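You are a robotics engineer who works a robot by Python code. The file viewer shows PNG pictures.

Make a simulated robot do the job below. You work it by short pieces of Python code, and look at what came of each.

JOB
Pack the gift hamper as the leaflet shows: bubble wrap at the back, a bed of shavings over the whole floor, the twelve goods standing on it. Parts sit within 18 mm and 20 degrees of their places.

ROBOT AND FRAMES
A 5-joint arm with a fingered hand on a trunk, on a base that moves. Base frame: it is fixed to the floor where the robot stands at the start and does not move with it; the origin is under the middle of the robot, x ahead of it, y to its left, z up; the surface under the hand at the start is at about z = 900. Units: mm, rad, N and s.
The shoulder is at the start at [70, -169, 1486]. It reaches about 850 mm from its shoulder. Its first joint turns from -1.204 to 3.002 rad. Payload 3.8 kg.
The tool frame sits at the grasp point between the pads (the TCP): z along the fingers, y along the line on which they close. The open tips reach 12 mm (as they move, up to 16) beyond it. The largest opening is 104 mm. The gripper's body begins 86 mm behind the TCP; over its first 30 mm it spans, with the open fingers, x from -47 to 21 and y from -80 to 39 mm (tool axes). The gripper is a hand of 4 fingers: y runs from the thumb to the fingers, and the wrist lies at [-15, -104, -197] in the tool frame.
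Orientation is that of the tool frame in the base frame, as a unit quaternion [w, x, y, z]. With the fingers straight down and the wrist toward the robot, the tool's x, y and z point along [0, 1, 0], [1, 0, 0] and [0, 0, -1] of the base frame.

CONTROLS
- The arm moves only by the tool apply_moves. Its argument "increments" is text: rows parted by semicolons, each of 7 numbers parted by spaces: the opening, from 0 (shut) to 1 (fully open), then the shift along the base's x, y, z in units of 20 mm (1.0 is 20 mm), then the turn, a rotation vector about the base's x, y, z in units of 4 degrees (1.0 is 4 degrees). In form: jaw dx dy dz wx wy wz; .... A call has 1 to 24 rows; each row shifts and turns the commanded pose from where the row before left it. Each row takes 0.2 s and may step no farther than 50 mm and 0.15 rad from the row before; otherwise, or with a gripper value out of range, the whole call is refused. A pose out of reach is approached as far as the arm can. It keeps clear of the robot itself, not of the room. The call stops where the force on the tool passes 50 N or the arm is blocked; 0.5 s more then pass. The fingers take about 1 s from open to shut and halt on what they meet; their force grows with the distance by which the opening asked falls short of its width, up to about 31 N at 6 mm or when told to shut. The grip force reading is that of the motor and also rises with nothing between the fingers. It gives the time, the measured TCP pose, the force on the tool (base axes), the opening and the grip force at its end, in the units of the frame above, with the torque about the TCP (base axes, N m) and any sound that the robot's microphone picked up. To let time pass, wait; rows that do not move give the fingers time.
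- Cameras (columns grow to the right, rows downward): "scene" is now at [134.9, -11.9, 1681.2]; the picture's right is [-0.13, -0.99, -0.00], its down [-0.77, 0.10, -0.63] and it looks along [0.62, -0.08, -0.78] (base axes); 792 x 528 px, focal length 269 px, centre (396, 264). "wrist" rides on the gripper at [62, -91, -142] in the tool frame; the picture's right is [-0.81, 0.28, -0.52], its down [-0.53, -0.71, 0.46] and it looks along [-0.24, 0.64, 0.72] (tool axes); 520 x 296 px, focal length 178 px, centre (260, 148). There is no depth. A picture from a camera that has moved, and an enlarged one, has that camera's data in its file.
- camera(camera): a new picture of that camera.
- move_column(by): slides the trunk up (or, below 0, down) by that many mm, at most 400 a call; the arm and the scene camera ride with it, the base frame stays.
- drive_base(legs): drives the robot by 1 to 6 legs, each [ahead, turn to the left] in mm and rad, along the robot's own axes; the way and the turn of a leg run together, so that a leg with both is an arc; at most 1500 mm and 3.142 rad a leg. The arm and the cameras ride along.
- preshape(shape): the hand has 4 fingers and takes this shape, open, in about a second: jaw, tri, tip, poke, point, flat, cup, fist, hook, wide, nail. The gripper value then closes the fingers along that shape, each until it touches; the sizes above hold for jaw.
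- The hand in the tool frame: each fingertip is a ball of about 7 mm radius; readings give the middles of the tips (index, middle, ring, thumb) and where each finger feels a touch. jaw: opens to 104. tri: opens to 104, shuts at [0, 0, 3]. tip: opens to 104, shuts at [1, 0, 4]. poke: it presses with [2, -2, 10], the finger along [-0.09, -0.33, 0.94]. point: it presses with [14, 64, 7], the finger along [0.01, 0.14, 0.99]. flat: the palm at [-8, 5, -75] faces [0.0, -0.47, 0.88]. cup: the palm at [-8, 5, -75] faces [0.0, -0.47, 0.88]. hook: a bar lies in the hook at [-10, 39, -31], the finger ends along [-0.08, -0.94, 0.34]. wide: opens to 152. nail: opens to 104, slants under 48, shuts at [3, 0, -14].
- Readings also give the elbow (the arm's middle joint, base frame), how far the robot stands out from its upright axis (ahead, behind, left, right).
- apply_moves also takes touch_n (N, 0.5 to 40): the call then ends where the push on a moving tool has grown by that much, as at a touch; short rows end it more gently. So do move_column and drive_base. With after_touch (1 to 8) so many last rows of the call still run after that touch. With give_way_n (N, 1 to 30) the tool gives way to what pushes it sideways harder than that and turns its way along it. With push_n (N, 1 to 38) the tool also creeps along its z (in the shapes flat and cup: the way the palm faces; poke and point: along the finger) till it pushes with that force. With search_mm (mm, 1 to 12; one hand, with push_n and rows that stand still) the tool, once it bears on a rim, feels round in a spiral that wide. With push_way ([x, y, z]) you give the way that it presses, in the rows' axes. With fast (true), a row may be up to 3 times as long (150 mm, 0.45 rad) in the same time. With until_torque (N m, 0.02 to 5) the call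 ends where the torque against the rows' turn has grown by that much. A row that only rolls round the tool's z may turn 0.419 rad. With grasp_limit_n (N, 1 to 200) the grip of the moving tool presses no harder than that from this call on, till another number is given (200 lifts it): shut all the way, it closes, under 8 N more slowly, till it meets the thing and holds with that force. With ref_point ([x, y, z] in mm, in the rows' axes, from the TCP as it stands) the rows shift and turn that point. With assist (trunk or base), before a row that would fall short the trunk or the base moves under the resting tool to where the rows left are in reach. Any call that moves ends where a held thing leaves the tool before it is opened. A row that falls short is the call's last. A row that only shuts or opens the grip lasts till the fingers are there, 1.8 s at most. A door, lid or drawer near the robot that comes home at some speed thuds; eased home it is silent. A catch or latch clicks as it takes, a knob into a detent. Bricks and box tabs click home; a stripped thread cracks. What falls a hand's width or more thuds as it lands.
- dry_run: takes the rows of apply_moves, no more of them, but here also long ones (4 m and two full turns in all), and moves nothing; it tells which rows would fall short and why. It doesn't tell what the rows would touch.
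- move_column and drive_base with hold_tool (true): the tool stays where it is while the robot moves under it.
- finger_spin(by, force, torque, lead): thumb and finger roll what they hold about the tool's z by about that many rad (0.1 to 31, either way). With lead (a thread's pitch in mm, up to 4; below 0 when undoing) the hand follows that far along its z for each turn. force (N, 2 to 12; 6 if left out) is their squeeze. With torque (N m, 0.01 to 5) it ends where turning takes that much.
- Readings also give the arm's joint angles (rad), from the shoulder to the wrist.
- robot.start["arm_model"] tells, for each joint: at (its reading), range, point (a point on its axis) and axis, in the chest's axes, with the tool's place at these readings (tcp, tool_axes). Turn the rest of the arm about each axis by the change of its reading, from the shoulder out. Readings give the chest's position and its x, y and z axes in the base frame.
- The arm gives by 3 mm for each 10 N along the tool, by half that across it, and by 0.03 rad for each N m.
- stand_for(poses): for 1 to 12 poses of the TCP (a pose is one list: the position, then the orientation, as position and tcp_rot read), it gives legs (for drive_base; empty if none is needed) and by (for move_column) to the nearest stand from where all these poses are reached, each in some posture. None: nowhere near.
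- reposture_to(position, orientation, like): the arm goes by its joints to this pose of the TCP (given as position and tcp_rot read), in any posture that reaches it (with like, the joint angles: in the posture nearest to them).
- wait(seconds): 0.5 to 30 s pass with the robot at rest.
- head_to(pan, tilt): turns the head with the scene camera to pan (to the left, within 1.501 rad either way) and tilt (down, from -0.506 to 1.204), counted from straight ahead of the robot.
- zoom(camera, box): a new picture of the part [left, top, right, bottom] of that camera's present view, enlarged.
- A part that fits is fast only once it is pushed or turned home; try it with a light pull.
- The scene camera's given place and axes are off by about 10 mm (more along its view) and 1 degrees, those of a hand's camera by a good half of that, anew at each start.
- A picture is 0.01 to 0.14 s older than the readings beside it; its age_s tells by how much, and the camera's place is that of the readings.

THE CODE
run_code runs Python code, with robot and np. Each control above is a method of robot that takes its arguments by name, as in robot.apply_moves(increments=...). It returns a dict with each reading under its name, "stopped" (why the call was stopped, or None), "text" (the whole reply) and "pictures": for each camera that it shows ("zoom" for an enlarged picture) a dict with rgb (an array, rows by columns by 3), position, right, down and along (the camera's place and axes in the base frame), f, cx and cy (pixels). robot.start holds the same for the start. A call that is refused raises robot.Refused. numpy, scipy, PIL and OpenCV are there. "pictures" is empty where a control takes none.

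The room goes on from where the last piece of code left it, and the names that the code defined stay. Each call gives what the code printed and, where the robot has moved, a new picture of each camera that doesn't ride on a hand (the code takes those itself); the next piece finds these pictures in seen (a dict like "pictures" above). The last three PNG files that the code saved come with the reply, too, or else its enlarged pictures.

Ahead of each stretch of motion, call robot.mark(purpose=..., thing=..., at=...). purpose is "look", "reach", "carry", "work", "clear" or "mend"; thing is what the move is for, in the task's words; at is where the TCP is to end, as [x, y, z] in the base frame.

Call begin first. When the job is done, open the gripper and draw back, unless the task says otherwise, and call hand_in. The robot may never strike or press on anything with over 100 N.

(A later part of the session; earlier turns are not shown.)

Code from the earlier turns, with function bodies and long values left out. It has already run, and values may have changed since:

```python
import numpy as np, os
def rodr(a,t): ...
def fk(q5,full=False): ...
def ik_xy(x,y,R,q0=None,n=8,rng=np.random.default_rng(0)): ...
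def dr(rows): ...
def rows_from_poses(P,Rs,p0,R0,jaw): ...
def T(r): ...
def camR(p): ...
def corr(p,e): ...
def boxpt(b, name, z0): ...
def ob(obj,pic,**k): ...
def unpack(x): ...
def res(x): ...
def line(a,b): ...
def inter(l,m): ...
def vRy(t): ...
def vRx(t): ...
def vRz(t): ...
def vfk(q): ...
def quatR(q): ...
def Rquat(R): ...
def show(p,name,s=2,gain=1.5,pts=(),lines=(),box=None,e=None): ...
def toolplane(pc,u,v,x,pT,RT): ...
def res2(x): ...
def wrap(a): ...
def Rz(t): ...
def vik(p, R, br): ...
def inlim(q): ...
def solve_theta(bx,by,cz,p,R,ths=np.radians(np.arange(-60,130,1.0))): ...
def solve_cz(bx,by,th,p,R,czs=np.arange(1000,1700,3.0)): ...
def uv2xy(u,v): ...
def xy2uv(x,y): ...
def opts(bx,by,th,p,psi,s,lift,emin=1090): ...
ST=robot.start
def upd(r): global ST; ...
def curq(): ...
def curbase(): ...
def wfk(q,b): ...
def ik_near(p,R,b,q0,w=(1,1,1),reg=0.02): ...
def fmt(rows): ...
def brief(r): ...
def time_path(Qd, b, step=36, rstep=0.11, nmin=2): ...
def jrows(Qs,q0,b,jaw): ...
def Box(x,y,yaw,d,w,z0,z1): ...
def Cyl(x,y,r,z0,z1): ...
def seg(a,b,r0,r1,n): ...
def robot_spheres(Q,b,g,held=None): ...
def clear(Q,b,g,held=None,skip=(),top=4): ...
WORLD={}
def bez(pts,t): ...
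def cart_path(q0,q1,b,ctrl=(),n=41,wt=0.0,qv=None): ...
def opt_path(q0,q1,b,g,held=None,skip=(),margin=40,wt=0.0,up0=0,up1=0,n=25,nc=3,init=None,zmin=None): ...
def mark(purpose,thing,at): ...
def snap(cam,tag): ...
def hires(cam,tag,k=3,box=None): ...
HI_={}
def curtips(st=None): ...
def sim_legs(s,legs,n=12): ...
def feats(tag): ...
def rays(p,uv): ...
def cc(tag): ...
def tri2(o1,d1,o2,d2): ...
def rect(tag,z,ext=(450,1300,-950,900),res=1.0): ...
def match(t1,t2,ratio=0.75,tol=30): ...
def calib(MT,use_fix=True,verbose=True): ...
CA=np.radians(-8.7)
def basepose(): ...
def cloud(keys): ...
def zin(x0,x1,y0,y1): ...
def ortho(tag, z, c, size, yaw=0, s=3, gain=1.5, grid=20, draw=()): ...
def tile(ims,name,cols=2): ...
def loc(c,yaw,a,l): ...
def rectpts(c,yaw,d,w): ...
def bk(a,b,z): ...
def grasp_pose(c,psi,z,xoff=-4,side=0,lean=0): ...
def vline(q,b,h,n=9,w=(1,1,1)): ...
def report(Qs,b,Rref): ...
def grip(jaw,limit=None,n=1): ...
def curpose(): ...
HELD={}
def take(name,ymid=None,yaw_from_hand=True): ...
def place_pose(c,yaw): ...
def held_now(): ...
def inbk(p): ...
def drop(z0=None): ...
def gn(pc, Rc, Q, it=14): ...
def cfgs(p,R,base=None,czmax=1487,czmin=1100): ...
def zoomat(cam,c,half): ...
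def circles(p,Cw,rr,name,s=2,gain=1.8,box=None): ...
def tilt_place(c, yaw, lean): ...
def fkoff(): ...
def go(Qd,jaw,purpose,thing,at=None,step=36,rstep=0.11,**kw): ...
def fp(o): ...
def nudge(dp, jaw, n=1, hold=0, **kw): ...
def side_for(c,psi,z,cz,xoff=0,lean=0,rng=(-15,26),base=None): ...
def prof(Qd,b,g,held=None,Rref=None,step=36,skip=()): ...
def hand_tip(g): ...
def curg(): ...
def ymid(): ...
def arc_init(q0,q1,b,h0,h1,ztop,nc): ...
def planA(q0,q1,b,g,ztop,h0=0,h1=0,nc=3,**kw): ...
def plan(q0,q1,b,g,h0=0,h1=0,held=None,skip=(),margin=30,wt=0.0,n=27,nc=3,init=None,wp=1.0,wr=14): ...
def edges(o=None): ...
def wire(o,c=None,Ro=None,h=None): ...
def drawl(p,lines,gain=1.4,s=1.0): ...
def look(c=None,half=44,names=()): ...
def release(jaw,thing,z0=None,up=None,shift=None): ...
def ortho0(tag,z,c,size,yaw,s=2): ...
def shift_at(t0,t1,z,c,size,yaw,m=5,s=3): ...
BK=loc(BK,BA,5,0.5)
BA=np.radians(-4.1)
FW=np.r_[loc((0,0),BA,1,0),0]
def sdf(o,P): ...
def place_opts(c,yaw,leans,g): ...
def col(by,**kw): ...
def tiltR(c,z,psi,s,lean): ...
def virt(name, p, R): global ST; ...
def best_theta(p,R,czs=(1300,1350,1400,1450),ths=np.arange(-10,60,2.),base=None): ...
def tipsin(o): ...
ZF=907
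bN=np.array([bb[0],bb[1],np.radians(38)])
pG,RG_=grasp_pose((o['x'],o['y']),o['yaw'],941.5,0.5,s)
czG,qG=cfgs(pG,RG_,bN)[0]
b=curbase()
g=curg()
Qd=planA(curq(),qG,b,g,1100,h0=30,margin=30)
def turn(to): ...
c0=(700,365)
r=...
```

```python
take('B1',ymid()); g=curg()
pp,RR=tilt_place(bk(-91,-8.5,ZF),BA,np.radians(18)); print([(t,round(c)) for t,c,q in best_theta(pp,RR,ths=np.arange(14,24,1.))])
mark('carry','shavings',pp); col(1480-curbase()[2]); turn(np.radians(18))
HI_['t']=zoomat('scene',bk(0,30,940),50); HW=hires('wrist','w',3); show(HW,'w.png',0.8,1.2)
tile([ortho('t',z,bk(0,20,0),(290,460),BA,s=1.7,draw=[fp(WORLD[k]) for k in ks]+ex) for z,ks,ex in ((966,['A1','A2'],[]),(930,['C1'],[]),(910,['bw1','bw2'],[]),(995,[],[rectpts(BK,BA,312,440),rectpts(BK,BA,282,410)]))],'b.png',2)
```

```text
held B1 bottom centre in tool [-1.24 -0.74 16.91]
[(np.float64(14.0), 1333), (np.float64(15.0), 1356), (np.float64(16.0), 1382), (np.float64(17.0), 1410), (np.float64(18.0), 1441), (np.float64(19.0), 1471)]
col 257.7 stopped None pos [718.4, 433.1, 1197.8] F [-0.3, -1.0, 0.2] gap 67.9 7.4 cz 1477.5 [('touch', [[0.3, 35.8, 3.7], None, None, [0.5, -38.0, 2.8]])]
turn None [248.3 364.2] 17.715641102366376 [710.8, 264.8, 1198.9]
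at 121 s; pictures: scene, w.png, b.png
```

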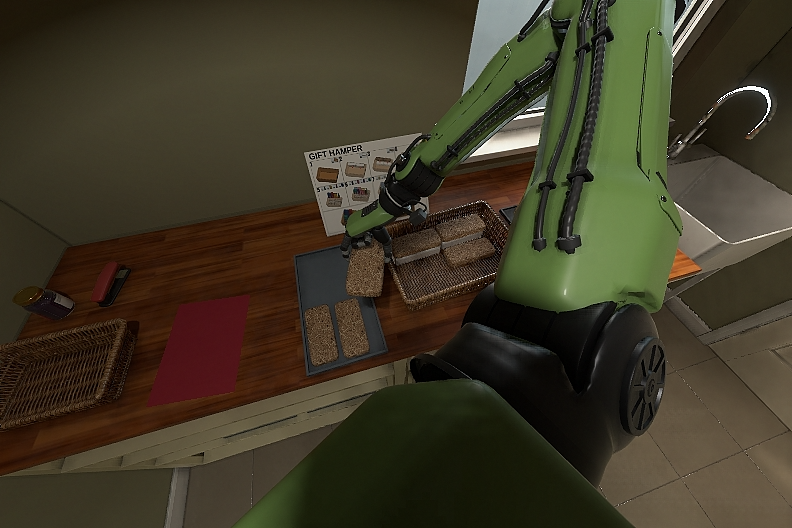

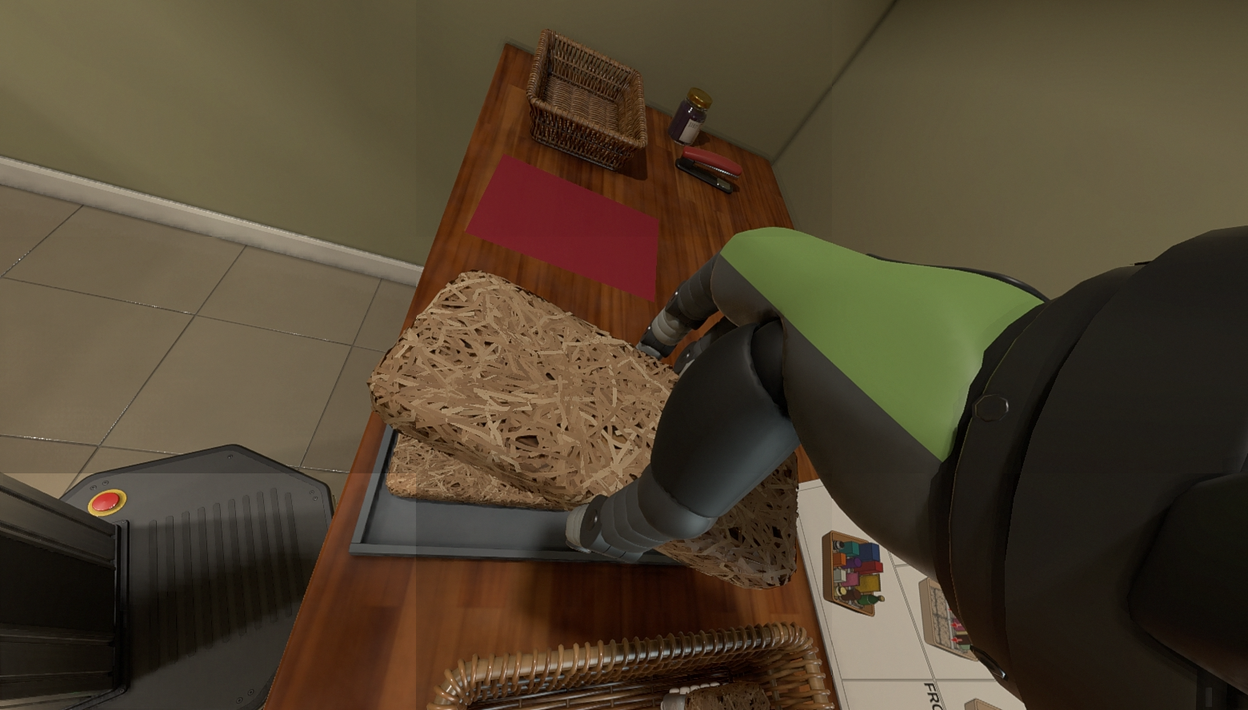

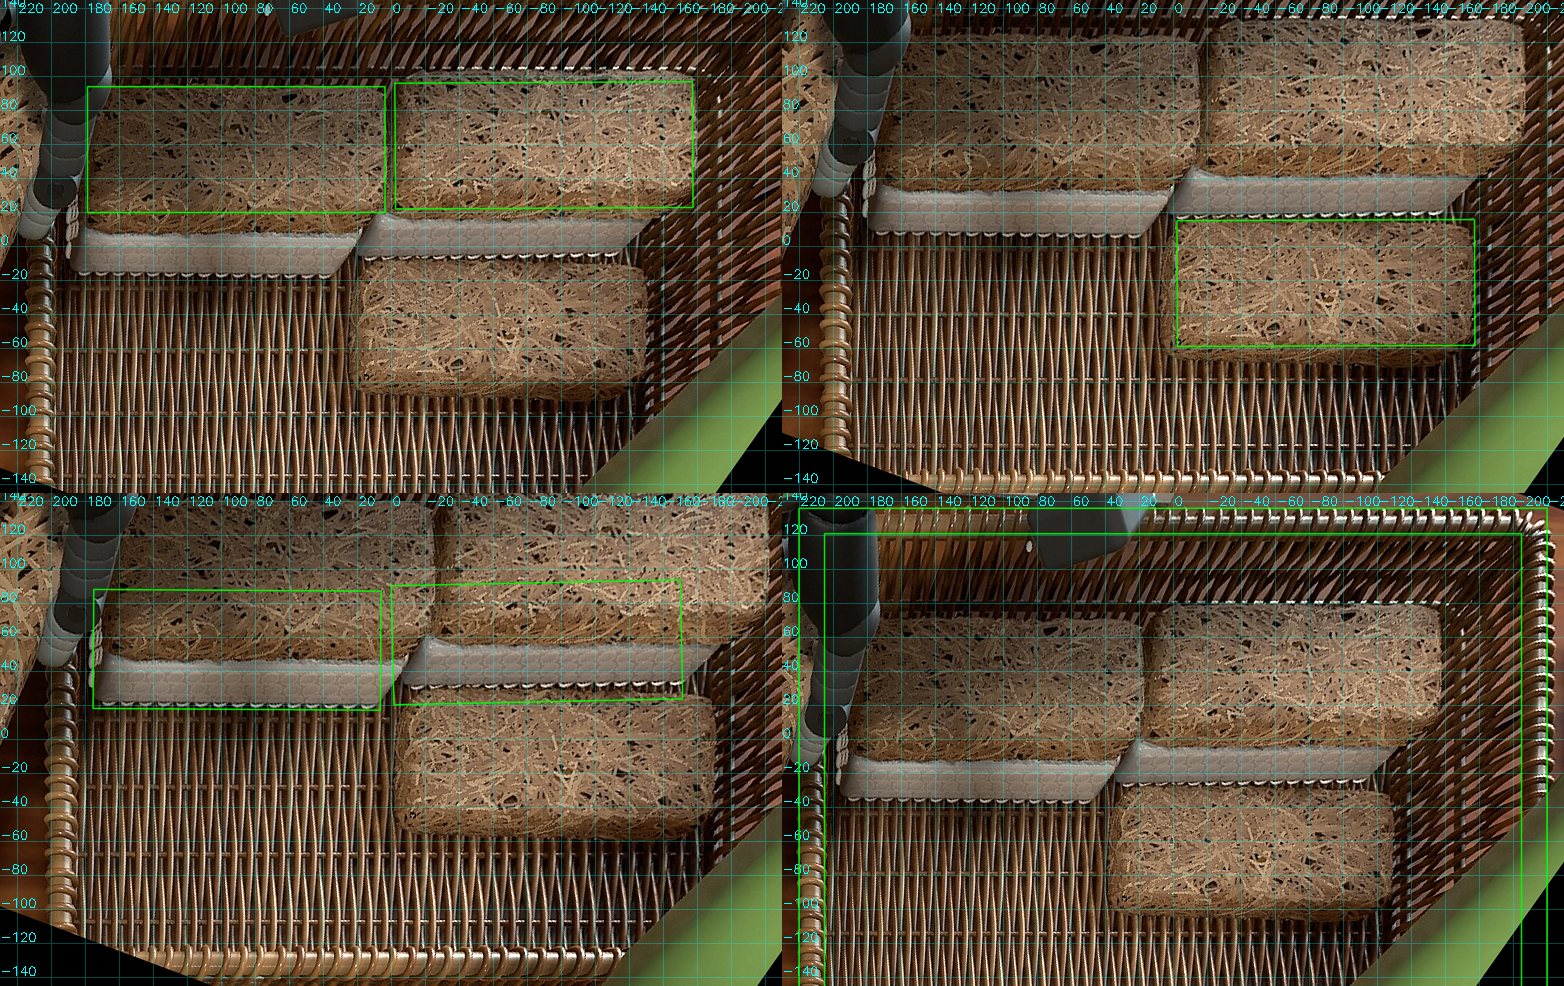

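```python
def setbk(k,a,b_,dyaw=0): c=bk(a,b_,0); WORLD[k].update(x=c[0],y=c[1],yaw=BA+np.radians(dyaw))
setbk('A1',88.5,86,0.7);setbk('bw2',85.5,85,1);setbk('C1',88.5,-2.5,-1.2);setbk('bw1',-90.5,73.5,-0.3)
b=curbase(); pp,RR=tilt_place(bk(-91.5,-8,ZF),BA,np.radians(18)); cz,qP=cfgs(pp,RR)[0]; bP=b.copy(); bP[2]=cz; print(cz,qP,clear(qP,bP,g,HELD['S'],top=5))
Qd=planA(curq(),qP,b,g,1080,h1=25,held=HELD['S'],wt=0.5,margin=22); prof(Qd,b,g,HELD['S'])
if clear(Qd,b,g,HELD['S'],top=1)[0][0]>5:
    go(Qd,0,'carry','shavings',pp,step=33); look(names=['bw1','C1'])
```

```text
1423.7754837187485 [-0.45  0.89  1.61 -0.28  1.19] [(4.8, 'C1', 0, 70), (5.3, 'bw1', 0, 10), (5.8, 'counter', 0, 63), (6.8, 'A2', 0, 10), (8.6, 'basket', 0, 63)]
[ 721.  252. 1184.] [-8. 16. 63.] elb 1594 166.8 basket 58
[ 735.  228. 1163.] [-7. 14. 58.] elb 1567 144.5 basket 60
[ 746.  204. 1145.] [-7. 12. 52.] elb 1542 125.5 basket 61
[ 755.  182. 1131.] [-6. 11. 46.] elb 1520 108.9 basket 62
[ 762.  158. 1116.] [-5. 10. 40.] elb 1497 93.1 basket 62
[ 768.  133. 1102.] [-4.  8. 34.] elb 1473 76.0 basket 63
[ 774.  106. 1086.] [-4.  7. 28.] elb 1447 59.5 basket 63
[ 778.   82. 1072.] [-3.  5. 22.] elb 1420 44.6 basket 63
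[ 783.   64. 1059.] [-3.  4. 16.] elb 1393 35.4 basket 63
[ 786.   53. 1047.] [-2.  3. 10.] elb 1366 29.1 basket 63
[ 788.   48. 1033.] [-1.  2.  4.] elb 1335 22.4 basket 63
[ 790.   49. 1006.] [0. 1. 0.] elb 1292 16.2 basket 63
[790.  49. 990.] [-0.  0. -0.] elb 1275 14.4 basket 63
go 13 rows; stopped None pos [791.   48.9 990.4] err [1.42 0.23 0.57] rot err [ 0.01 -0.01  0.34] F [-0.5, 0.5, 0.3] gap 68.1 8.2 cz 1476.1 [('touch', [[-0.7, 36.3, 3.7], None, None, [0.3, -37.6, 3.0]])]
held at [-91.86  -8.42] 974.1270915557607 yaw 0.3428267822443282 tilt 18.008143648567064
at 125 s; pictures: scene, look.png
```

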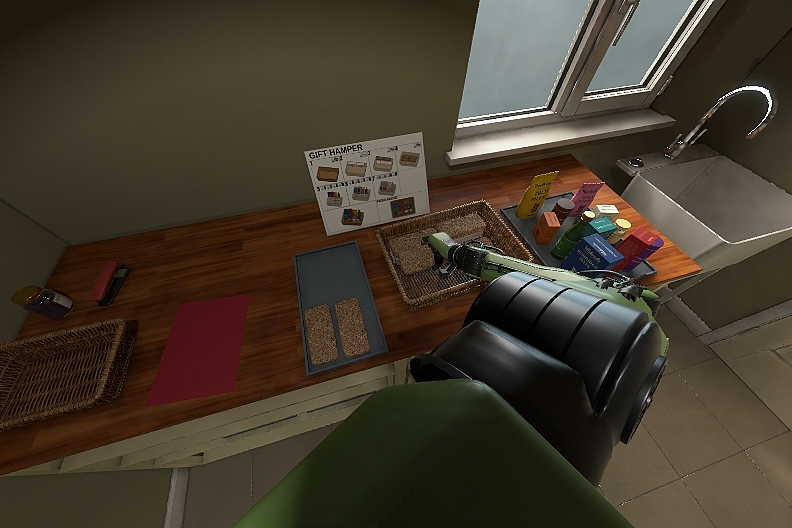

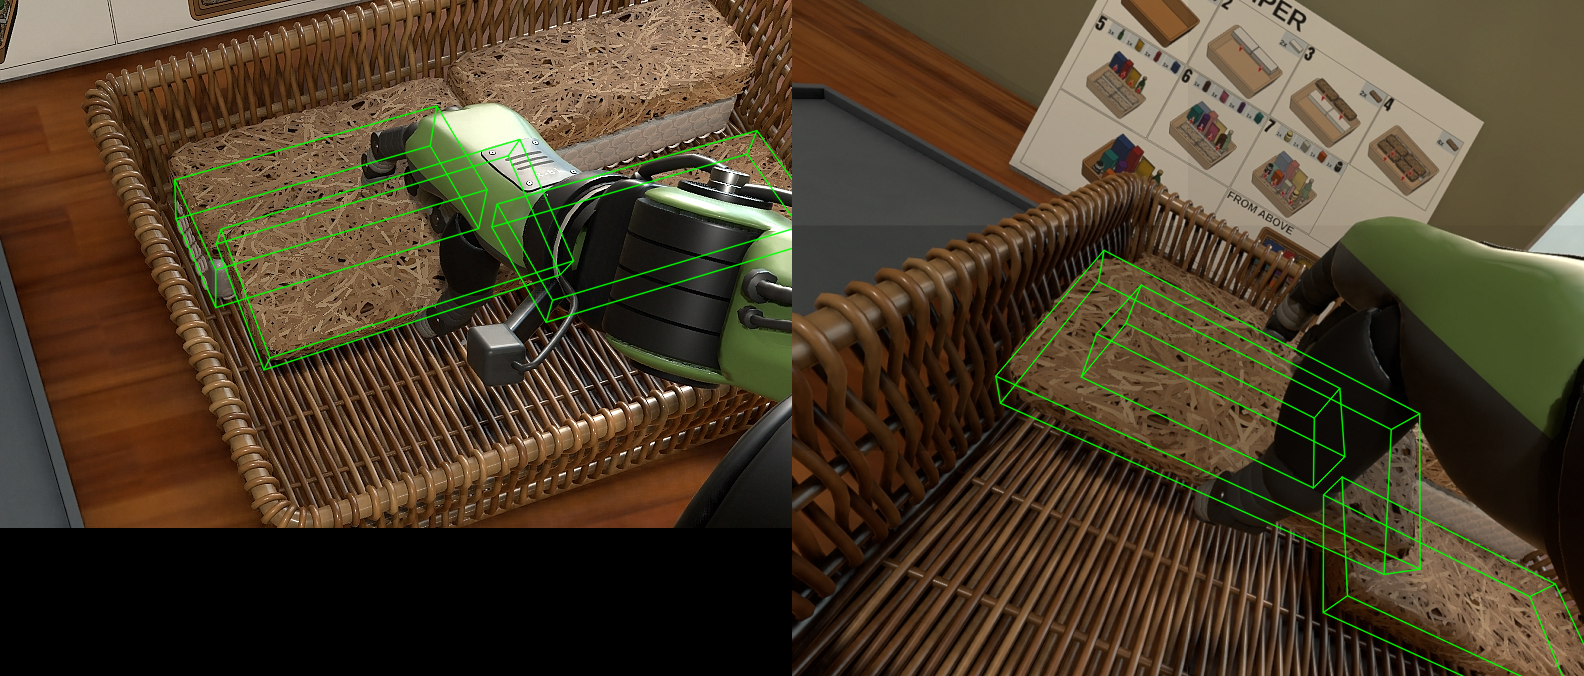

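```python
print(pp); r=col(pp[2]+1.5-ST['position'][2],touch_n=4); print(held_now())
mark('work','shavings',np.array(ST['position'])+4*FW); drop(ZF)
r=upd(robot.apply_moves(increments=fmt([[0.745,0,0,0,0,0,0]]))); print(r['fingertips'],r.get('touch'),r['force']); look(names=['B1'])
def tipsbk(): print([np.r_[inbk(t),t[2]] for t in (curtips()[0],curtips()[3])])
tipsbk()
```

```text
[789.58  48.67 934.71]
col -54.2 stopped None pos [791.1, 48.1, 936.2] F [0.9, 0.2, 0.0] gap 68.2 8.5 cz 1425.8 [('touch', [[0.6, 36.0, 3.4], None, None, [1.1, -38.1, 3.4]])]
(array([795.81,  49.23, 919.93]), np.float64(-0.06884903718334703), np.float64(18.071002591549647))
set B1 [-91.09  -8.24] 919.9348434138856 0.15524074585494135 tilt 18.071002591549647
[[-0.4, 45.3, 4.6], [-8.6, -2.5, -58.2], [-24.8, -4.8, -65.1], [-1.1, -47.4, 2.9]] [None, None, None, [-6.1, -52.1, 9.8]] [1.2, -0.2, 2.2]
[array([-90.56,  29.86, 946.36]), array([-89.33, -58.64, 918.73])]
at 130 s; pictures: scene, look.png
```

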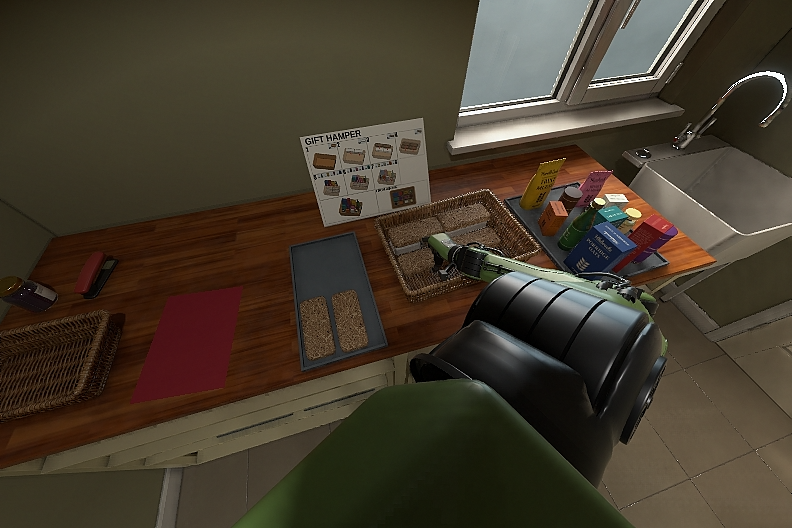

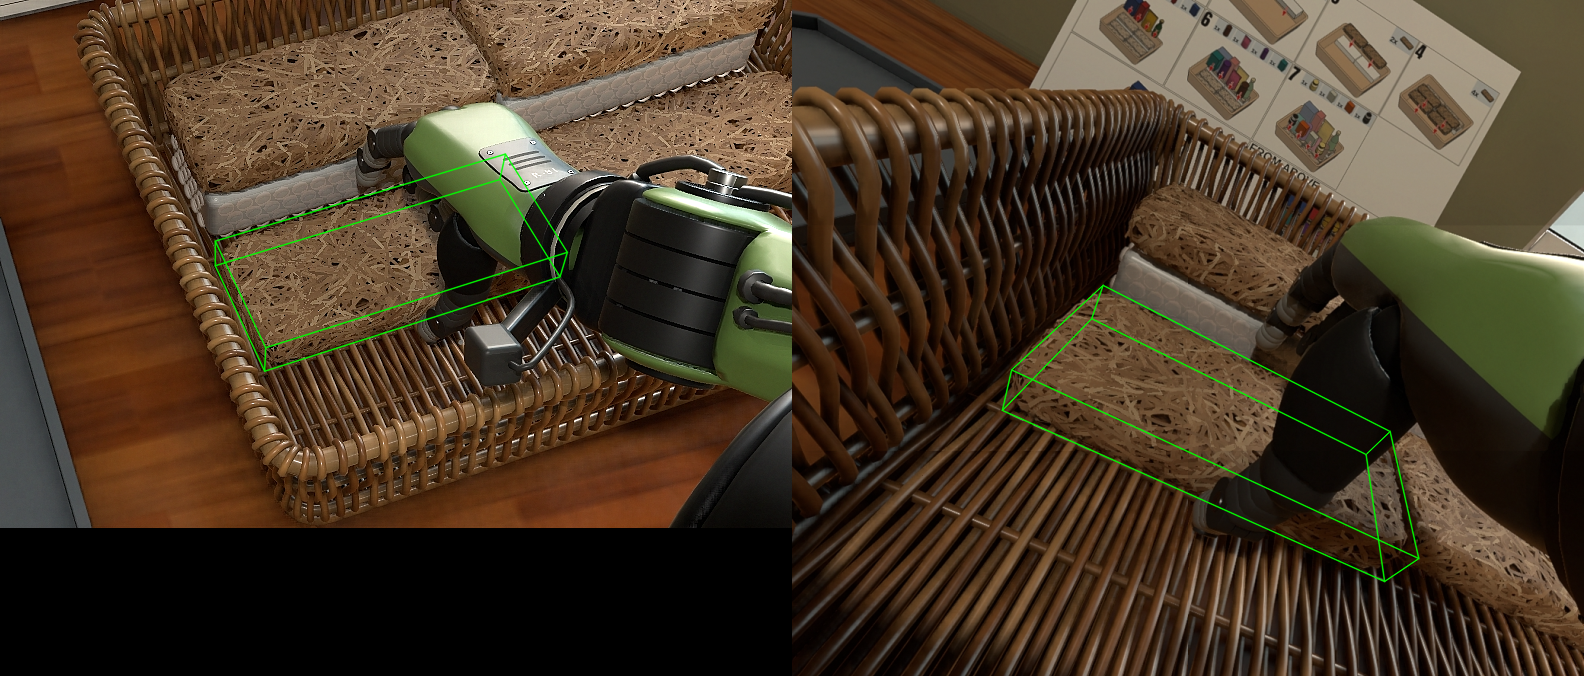

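```python
def slide(steps,**kw):
    b=curbase(); q=curq(); p,R,_,_=wfk(q,b); Qs=[]
    for d,j in steps: Qs.append(ik_near(p+np.array(d),R,b,Qs[-1] if Qs else q))
    r=upd(robot.apply_moves(increments=fmt(jrows(np.array(Qs),q,b,[j for d,j in steps])),**kw)); print('slide',r['stopped'],r['fingertips'],r.get('touch'),r['force']); tipsbk(); return r
Z=np.array([0,0,1.])
slide([(2*FW+Z,0.58),(5*FW+Z,0.58),(8.5*FW+Z,0.58),(8.5*FW+Z,0.58),(8.5*FW+Z,0.58),(4*FW+3*Z,0.58)])
setbk('B1',-91,0.5)
mark('clear','shavings',np.array(ST['position'])+[0,0,58]); col(1486-curbase()[2]); look(names=['B1','C1'])
```

```text
slide None [[-0.5, 36.3, 5.2], [-8.9, -3.8, -46.8], [-25.0, -6.7, -54.9], [0.5, -37.9, 2.2]] None [-0.1, 0.2, 0.7]
[array([-90.66,  27.15, 945.2 ]), array([-91.31, -44.13, 924.36])]
col 60.2 stopped None pos [794.0, 48.4, 997.8] F [1.0, 0.4, -0.4] gap 60.3 0.1 cz 1482.7 []
at 133 s; pictures: scene, look.png
```

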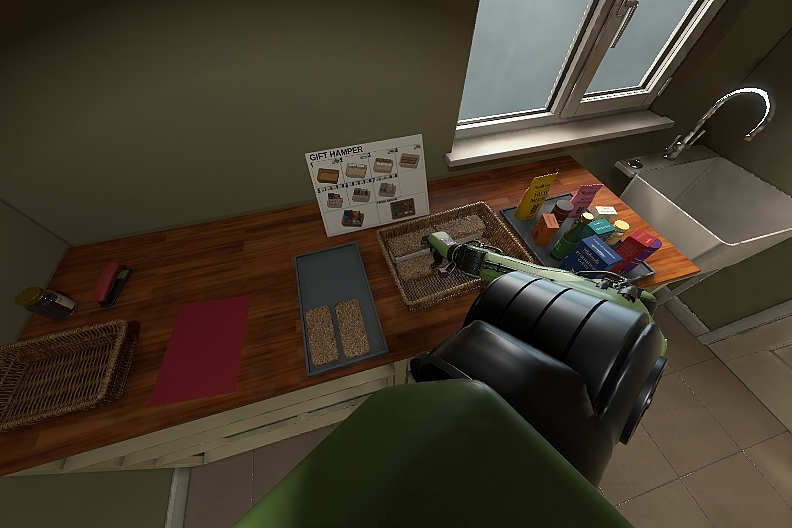

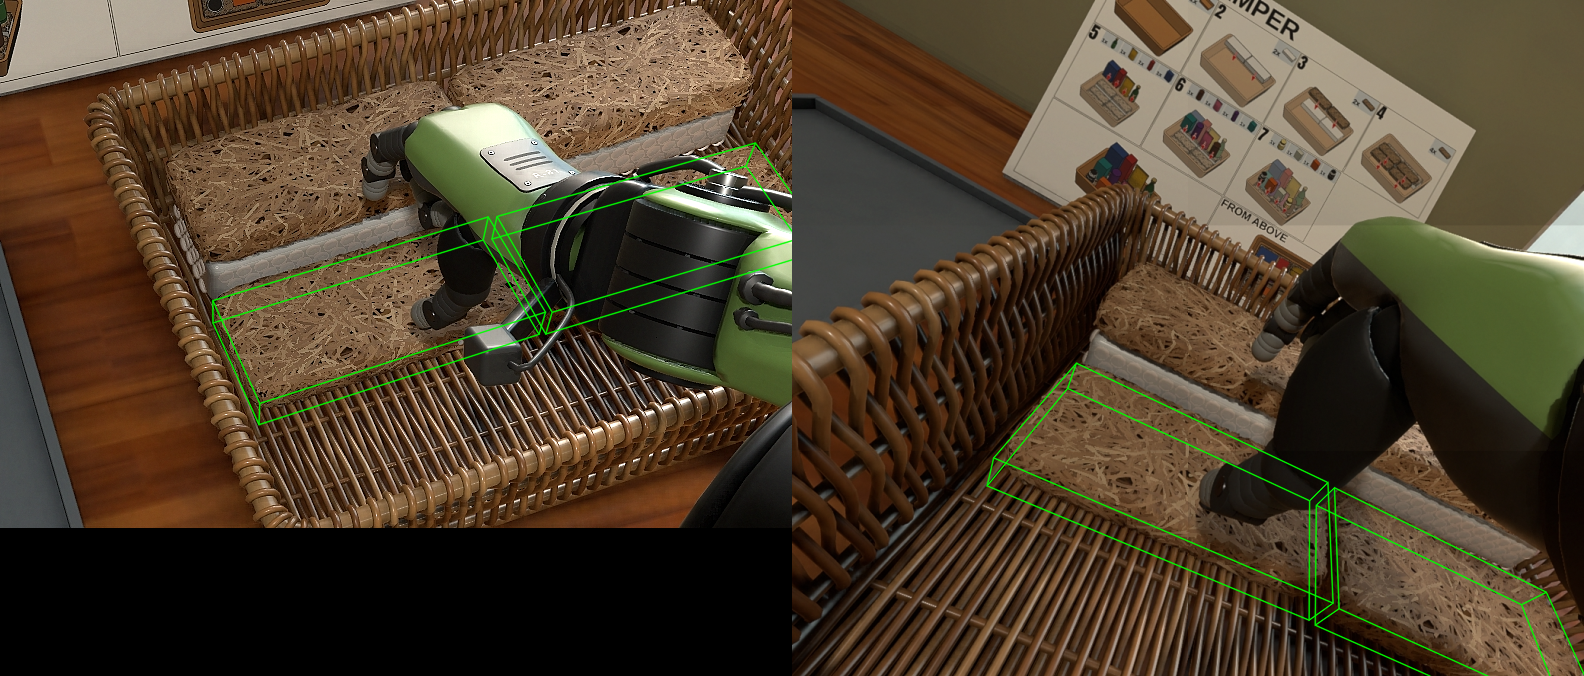

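```python
setbk('B1',-91,3.5); setbk('bw1',-90.5,76,-0.3); setbk('A2',-91,79.5)
for k in ('B1','C1'): WORLD[k].update(z0=908,z1=930)
def tilt_back(c,yaw,lean):
    # tipped about the back bottom edge (lean<0: front edge up)
    p,R=place_pose(c,yaw); ty=R[:,1].copy(); ty[2]=0; ty/=np.linalg.norm(ty); ax=np.cross(ty,[0,0,1.])
    piv=np.array(c)+ty*HELD['o']['d']/2; Q=rodr(ax,lean); return piv+Q@(p-piv),Q@R
bb=basepose()
for s in (4,10):
  o=WORLD['C2']; pG,RG_=grasp_pose((o['x'],o['y']),o['yaw'],920,0.5,np.radians(s)); virt('C2',pG,RG_)
  for nm,a,b_ in (('fr',89,-80),('fl',-91,-76)):
    for lean,z in ((0,927),(-8,925),(-14,925)):
        pp,RR=tilt_back(bk(a,b_,z),BA,np.radians(lean)); out=[]
        for t in (30,33,37):
            for cz,q in cfgs(pp,RR,[bb[0],bb[1],np.radians(t)],czmax=1520): out.append((t,round(cz))); last=(t,cz,q)
        t,cz,q=last; print(s,nm,lean,out,q,clear(q,np.array([bb[0],bb[1],cz,np.radians(t)]),(42,43),HELD['S'],top=3,skip=('counter',)))
HELD.clear()
```

```text
4 fr 0 [(30, 1500), (33, 1515)] [-0.77  0.98  0.87  0.31  1.52] [(-4.1, 'basket', 0, 33), (1.7, 'C1', 0, 64), (11.8, 'B1', 0, 69)]
4 fr -8 [(30, 1464), (33, 1475), (37, 1488)] [-0.99  1.1   0.94  0.32  1.76] [(-0.3, 'basket', 0, 33), (1.2, 'C1', 0, 10), (11.5, 'B1', 0, 69)]
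4 fr -14 [] [-0.99  1.1   0.94  0.32  1.76] [(-0.3, 'basket', 0, 33), (1.2, 'C1', 0, 10), (11.5, 'B1', 0, 69)]
4 fl 0 [(30, 1493)] [-0.8   1.03  1.62 -0.39  1.53] [(-0.1, 'basket', 0, 33), (4.1, 'B1', 0, 10), (5.0, 'C1', 0, 64)]
4 fl -8 [(30, 1451), (33, 1467), (37, 1490)] [-1.03  1.21  1.59 -0.32  1.88] [(1.2, 'B1', 0, 10), (3.7, 'basket', 0, 33), (4.8, 'C1', 0, 64)]
4 fl -14 [] [-1.03  1.21  1.59 -0.32  1.88] [(1.2, 'B1', 0, 10), (3.7, 'basket', 0, 33), (4.8, 'C1', 0, 64)]
10 fr 0 [(30, 1487), (33, 1500), (37, 1512)] [-0.74  0.93  0.64  0.56  1.58] [(-4.1, 'basket', 0, 33), (1.7, 'C1', 0, 64), (11.8, 'B1', 0, 69)]
10 fr -8 [(30, 1456), (33, 1466), (37, 1477)] [-0.97  1.09  0.84  0.48  1.81] [(-0.3, 'basket', 0, 33), (1.3, 'C1', 0, 64), (11.5, 'B1', 0, 69)]
10 fr -14 [] [-0.97  1.09  0.84  0.48  1.81] [(-0.3, 'basket', 0, 33), (1.3, 'C1', 0, 64), (11.5, 'B1', 0, 69)]
10 fl 0 [(30, 1498)] [-0.8   1.02  1.54 -0.23  1.58] [(-0.1, 'basket', 0, 33), (4.2, 'B1', 0, 10), (5.0, 'C1', 0, 64)]
10 fl -8 [(30, 1458), (33, 1475), (37, 1499)] [-0.98  1.15  1.5  -0.16  1.87] [(1.4, 'B1', 0, 10), (3.7, 'basket', 0, 33), (4.8, 'C1', 0, 64)]
10 fl -14 [] [-0.98  1.15  1.5  -0.16  1.87] [(1.4, 'B1', 0, 10), (3.7, 'basket', 0, 33), (4.8, 'C1', 0, 64)]
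at 133 s; pictures: none, as the robot has not moved
```

```python
bN=np.array([bb[0],bb[1],np.radians(35)])
for s in (0,4,8):
    o=WORLD['B2']; print(s,'B2',[(round(c),q) for c,q in cfgs(*grasp_pose((o['x'],o['y']),o['yaw'],921,0.5,np.radians(s)),bN,czmin=1050)])
o=WORLD['C2']; s=np.radians(10)
pG,RG_=grasp_pose(loc((o['x'],o['y']),o['yaw'],-3.5,0),o['yaw'],920,0.5,s); czG,qG=cfgs(pG,RG_,bN)[0]; print(czG,qG)
print(clear(qG,np.array([bN[0],bN[1],czG,bN[2]]),(48.5,50),top=4))
b=curbase(); g=curg(); Qd=planA(curq(),qG,b,(50,50),1100,h0=20,margin=30); prof(Qd,b,g)
```

```text
0 B2 [(1157, array([-0.58,  2.35,  2.25,  0.02,  1.74]))]
4 B2 [(1149, array([-0.57,  2.35,  2.2 ,  0.13,  1.79]))]
8 B2 [(1137, array([-0.55,  2.34,  2.15,  0.24,  1.84]))]
1290.2249857203324 [-0.92  1.98  2.04  0.16  1.4 ]
[(-0.3, 'C2', 0, 9), (-0.2, 'B2', 0, 10), (8.2, 'counter', 0, 10), (66.6, 'basket', 0, 54)]
[ 793.   47. 1020.] [  9. -17. -68.] elb 1307 41.9 A2 10
[ 785.   54. 1031.] [  8. -16. -62.] elb 1332 61.0 A2 10
[ 777.   63. 1040.] [  8. -16. -56.] elb 1355 66.8 basket 34
[ 767.   75. 1049.] [  7. -14. -50.] elb 1379 62.4 basket 33
[ 756.   89. 1057.] [  6. -13. -44.] elb 1403 59.9 basket 33
[ 746.  105. 1065.] [  6. -11. -38.] elb 1426 60.0 basket 33
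[ 735.  121. 1072.] [  5.  -9. -32.] elb 1447 60.7 basket 33
[ 725.  137. 1078.] [  4.  -8. -26.] elb 1465 63.6 basket 33
[ 715.  153. 1085.] [  3.  -6. -20.] elb 1483 68.2 basket 33
[ 704.  170. 1092.] [  2.  -4. -14.] elb 1499 74.3 basket 33
[ 692.  186. 1100.] [ 1. -2. -9.] elb 1517 82.2 basket 33
[ 680.  202. 1109.] [ 0. -1. -3.] elb 1534 91.4 basket 33
[ 674.  209. 1112.] [-0. -0. -0.] elb 1541 99.7 basket 33
at 133 s; pictures: none, as the robot has not moved
```

```python
go(Qd,lambda n: np.interp(np.arange(n),[2,7],[0.58,0.81]),'reach','shavings',pG)
turn(bN[2]); print(np.array(ST['position'])-pG, tipsin(WORLD['C2']))
HI_['t']=zoomat('scene',[710,370,940],50); c0=(700,365)
tile([ortho('t',925,c0,(240,270),CA,s=3.2,draw=[fp(WORLD['C2']),fp(WORLD['B2'])])],'a.png',1)
```

```text
go 13 rows; stopped None pos [ 674.6  209.4 1114.9] err [0.11 0.49 2.42] rot err [-0.35 -0.05 -0.32] F [1.1, 0.0, 0.2] gap 84.8 0.0 cz 1486.7 []
turn None [249.4 364. ] 35.00281637520008 [703.4, 341.7, 1113.9]
[  2.11  -0.66 193.9 ] [array([  44.32,   -2.11, 1109.05]), array([ -53.68,   -2.06, 1111.44])]
at 138 s; pictures: scene, a.png
```

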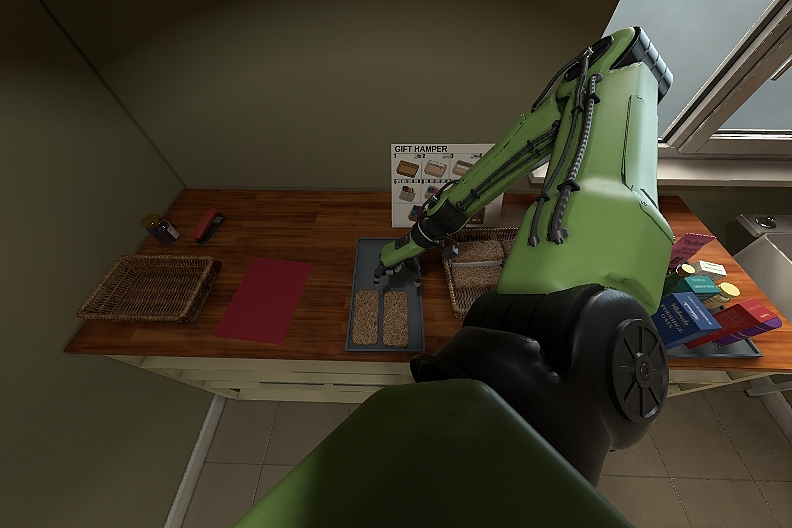

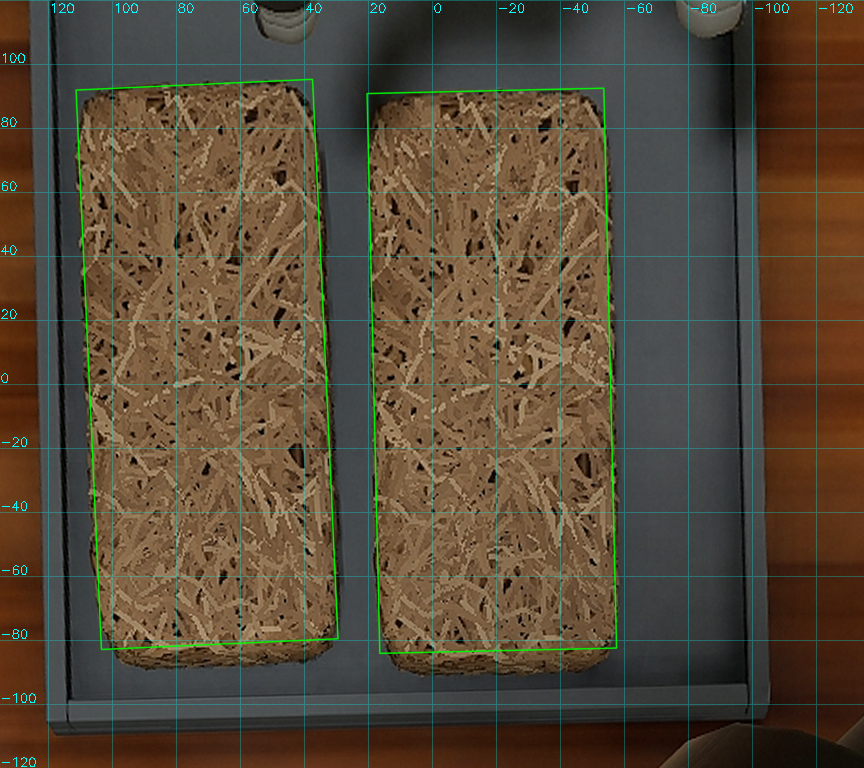

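```python
r=col(pG[2]-ST['position'][2])
ok=abs(ST['position'][2]-pG[2])<3.2 and np.linalg.norm(r['force'])<4
if ok:
    r=grip(0,8); take('C2',ymid()); g=curg(); print(curpose()[0])
    for lean in (-7,-9):
        pp,RR=tilt_back(bk(88.5,-80.5,925),BA-0.012,np.radians(lean))
        for cz,q in cfgs(pp,RR,czmax=1520): print(lean,cz,q,clear(q,np.array([*basepose()[:2],cz,basepose()[2]]),g,HELD['S'],top=3,skip=('counter',)))
look()
```

```text
col -193.9 stopped None pos [702.6, 345.0, 919.7] F [0.0, 0.9, 0.0] gap 84.8 0.0 cz 1291.1 []
{'stopped': None, 'time_s': 141.6, 'position': [701.8, 343.2, 920.1], 'tcp_rot': [-0.086, 0.064, 0.994, 0.004], 'force': [0.3, -0.3, 0.5], 'finger_gap': 68.3, 'finger_force': 7.9, 'joint angles': [-0.923, 1.983, 0.0, 2.04, 0.0, 0.155, 1.4], 'robot x, y, heading': [249.9, 366.3, 0.609], 'chest position': [249.4, 365.7, 1290.7]}
   mean force : [0.14, -0.22, -0.06]
   touch : [[-0.1, 35.9, 3.9], None, None, [0.5, -38.1, 2.9]]
   joints allow a turn about the tool's z of : [0.0, 0.0]
[[-0.1, 41.0, 3.7], [-8.8, -4.4, -52.5], [-25.2, -7.2, -61.3], [-0.3, -42.6, 3.2]]
held C2 bottom centre in tool [-2.05 -1.05 17.  ]
[701.8 343.2 920.1]
-7 1474.9784840527502 [-0.96  1.12  0.89  0.45  1.81] [(0.1, 'basket', 0, 33), (1.5, 'C1', 0, 10), (11.0, 'B1', 0, 69)]
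-9 1467.2755269638312 [-1.01  1.16  0.91  0.45  1.87] [(1.2, 'C1', 0, 10), (1.3, 'basket', 0, 33), (10.9, 'B1', 0, 69)]
held at [-376.54 -123.99] 903.0 yaw 86.74718050429684 tilt 8.537736462515939e-07
at 142 s; pictures: scene, look.png
```

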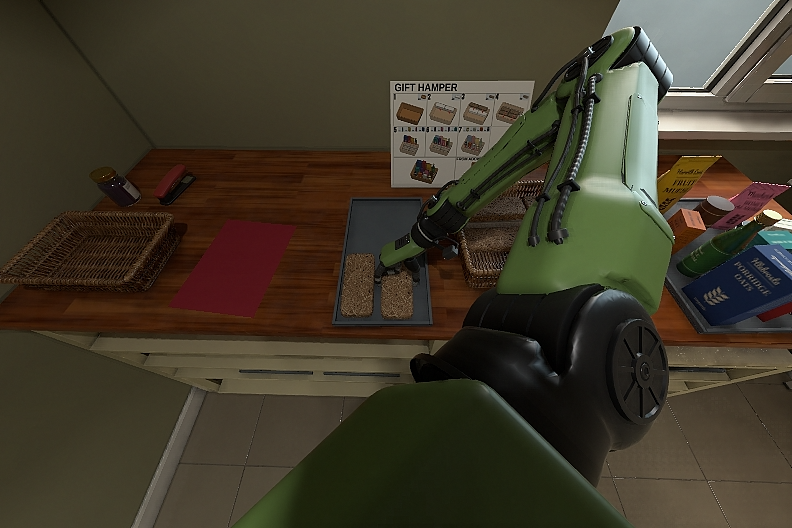

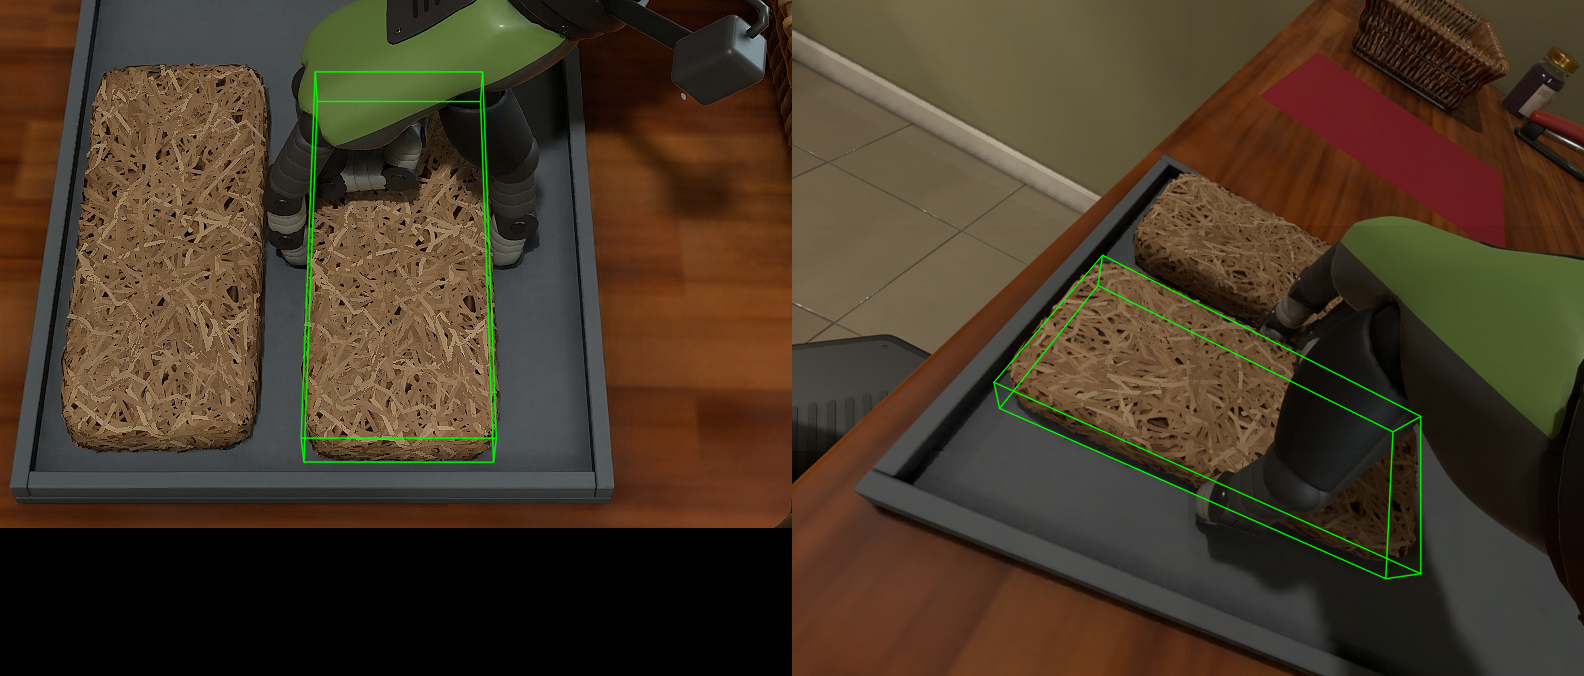

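```python
pp,RR=tilt_back(bk(88.5,-80.5,925),BA-0.012,np.radians(-9)); mark('carry','shavings',pp)
col(1486-curbase()[2]); b=curbase(); cz,qP=cfgs(pp,RR)[0]
Qd=planA(curq(),qP,b,g,1070,held=HELD['S'],wt=0.5,margin=22); prof(Qd,b,g,HELD['S'],step=30)
```

```text
col 195.3 stopped None pos [703.1, 342.8, 1114.2] F [0.4, -0.7, 0.0] gap 68.3 7.9 cz 1485.8 [('touch', [[0.2, 35.8, 3.7], None, None, [1.4, -38.7, 2.2]])]
[ 713.  329. 1106.] [ 7. -7. 84.] elb 1533 131.5 basket 58
[ 727.  306. 1094.] [ 9. -7. 81.] elb 1520 101.8 basket 58
[ 738.  282. 1084.] [10. -6. 77.] elb 1509 73.7 basket 58
[ 748.  255. 1075.] [12. -5. 74.] elb 1499 50.3 basket 58
[ 756.  229. 1067.] [12. -4. 70.] elb 1489 38.2 basket 58
[ 763.  201. 1060.] [13. -3. 66.] elb 1481 29.5 basket 70
[ 769.  173. 1053.] [13. -3. 61.] elb 1472 20.9 basket 64
[ 773.  145. 1047.] [13. -2. 57.] elb 1464 19.2 basket 64
[ 776.  116. 1041.] [12. -2. 52.] elb 1456 23.8 basket 66
[ 777.   88. 1036.] [12. -2. 47.] elb 1448 26.1 basket 67
[ 777.   59. 1031.] [12. -2. 42.] elb 1440 28.8 basket 69
[ 774.   31. 1025.] [11. -2. 37.] elb 1432 24.6 A2 64
[ 768.    3. 1018.] [10. -1. 31.] elb 1424 20.6 A2 64
[ 761.  -25. 1010.] [ 9. -1. 26.] elb 1417 21.6 A1 64
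[ 752.  -49. 1001.] [ 7. -0. 20.] elb 1412 22.0 basket 63
[743. -72. 991.] [ 5.  0. 14.] elb 1407 20.1 basket 63
[732. -94. 980.] [3. 1. 8.] elb 1401 17.8 basket 63
[ 721. -116.  970.] [1. 0. 3.] elb 1393 8.9 basket 33
[ 715. -126.  964.] [0. 0. 0.] elb 1387 3.1 basket 33
at 144 s; pictures: scene
```

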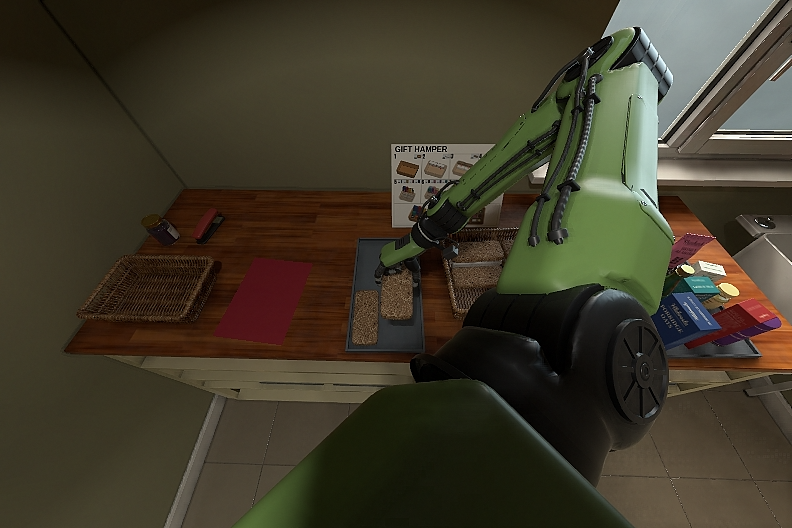

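```python
go(Qd,0,'carry','shavings',pp,step=30); look(names=['C1','B1']); tipsbk()
```

```text
go 19 rows; stopped None pos [ 713.9 -126.5  964.7] err [-1.12 -0.52  0.5 ] rot err [0.02 0.19 0.13] F [0.0, -0.3, -0.6] gap 68.3 7.9 cz 1485.5 [('touch', [[-1.6, 36.1, 3.9], None, None, [-0.4, -37.5, 3.0]])]
held at [ 89.11 -81.18] 947.9951253276383 yaw -0.5568540597619291 tilt 9.188525653446463
[array([ 90.39, -37.53, 954.33]), array([  88.93, -120.94,  969.02])]
at 149 s; pictures: scene, look.png
```

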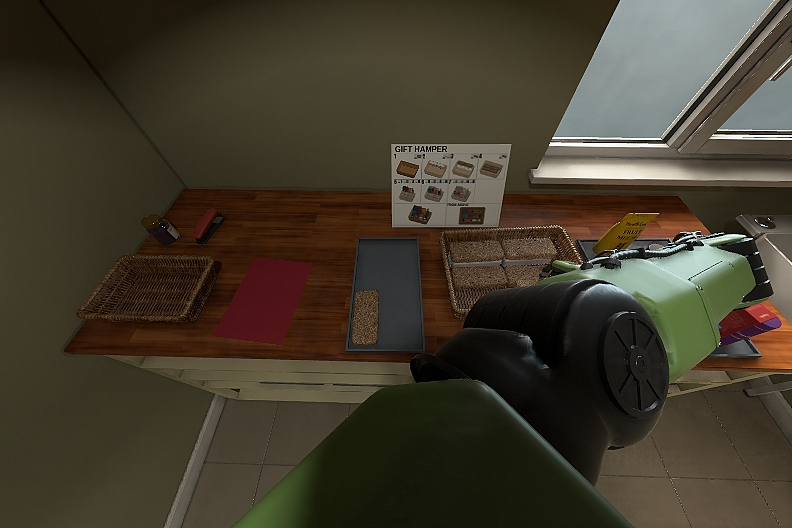

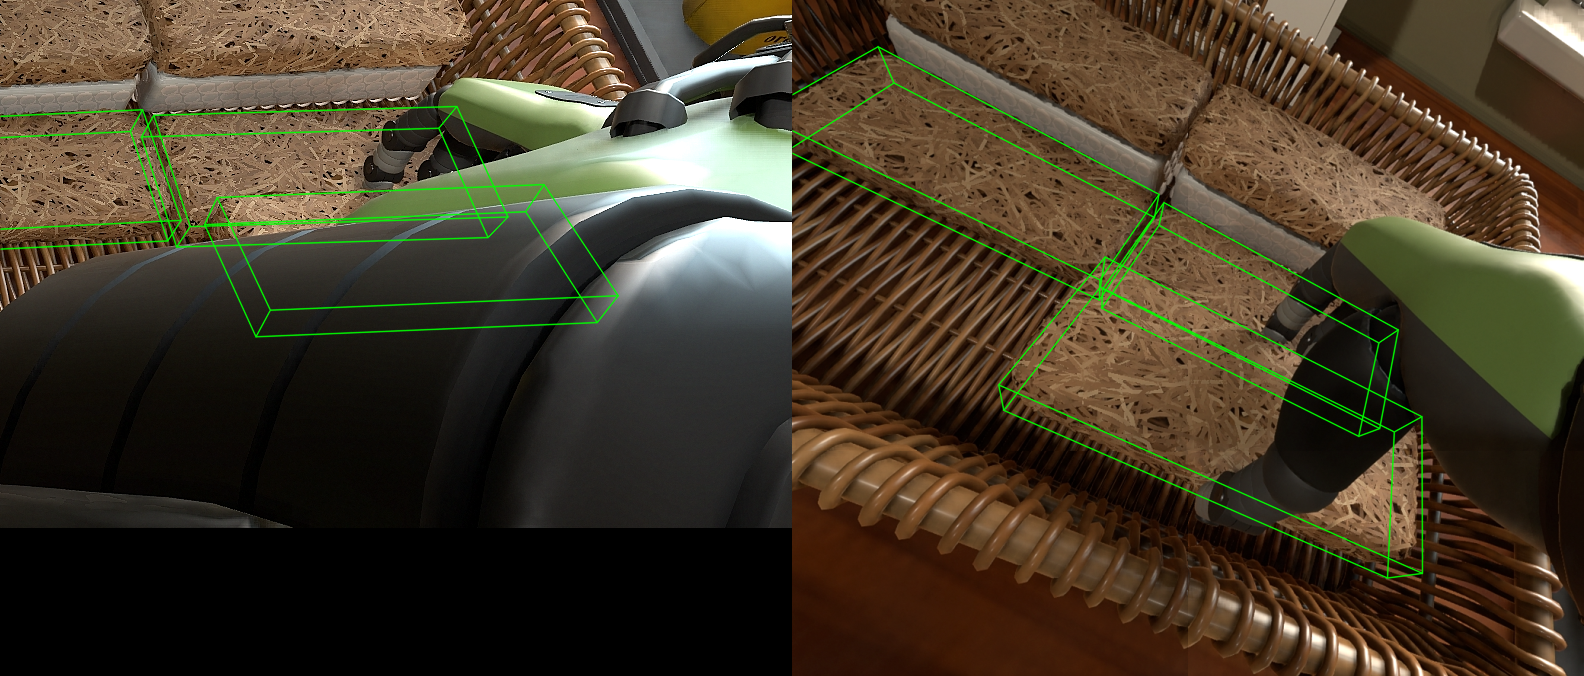

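```python
r=col(-16.5,touch_n=4); tipsbk()
mark('clear','shavings',np.array(ST['position'])+3*FW); drop(908)
slide([(1.5*FW,0.74),(3*FW+Z,0.74),(3*FW+Z,0.74)]); look(names=['C2'])
```

```text
col -16.5 stopped the force on the tool changed by as much as was asked; the commanded pose is now the measured one pos [714.8, -127.0, 949.6] F [-0.2, -0.8, 0.9] gap 68.3 8.1 cz 1471.3 [('touch', [[-0.9, 37.4, 4.2], None, None, [0.6, -37.9, 3.6]])]
[array([ 89.9 , -37.37, 939.26]), array([  89.22, -120.03,  953.68])]
set C2 [ 89.59 -80.16] 932.8719699003697 -0.7598130640185224 tilt 8.875984834925742
slide None [[0.2, 46.1, 3.1], [-8.8, -3.4, -46.3], [-24.2, -7.2, -55.9], [-0.1, -46.4, 2.5]] None [-0.3, 0.2, -0.1]
[array([ 89.6 , -30.32, 940.83]), array([  88.76, -121.61,  955.78])]
at 153 s; pictures: scene, look.png
```

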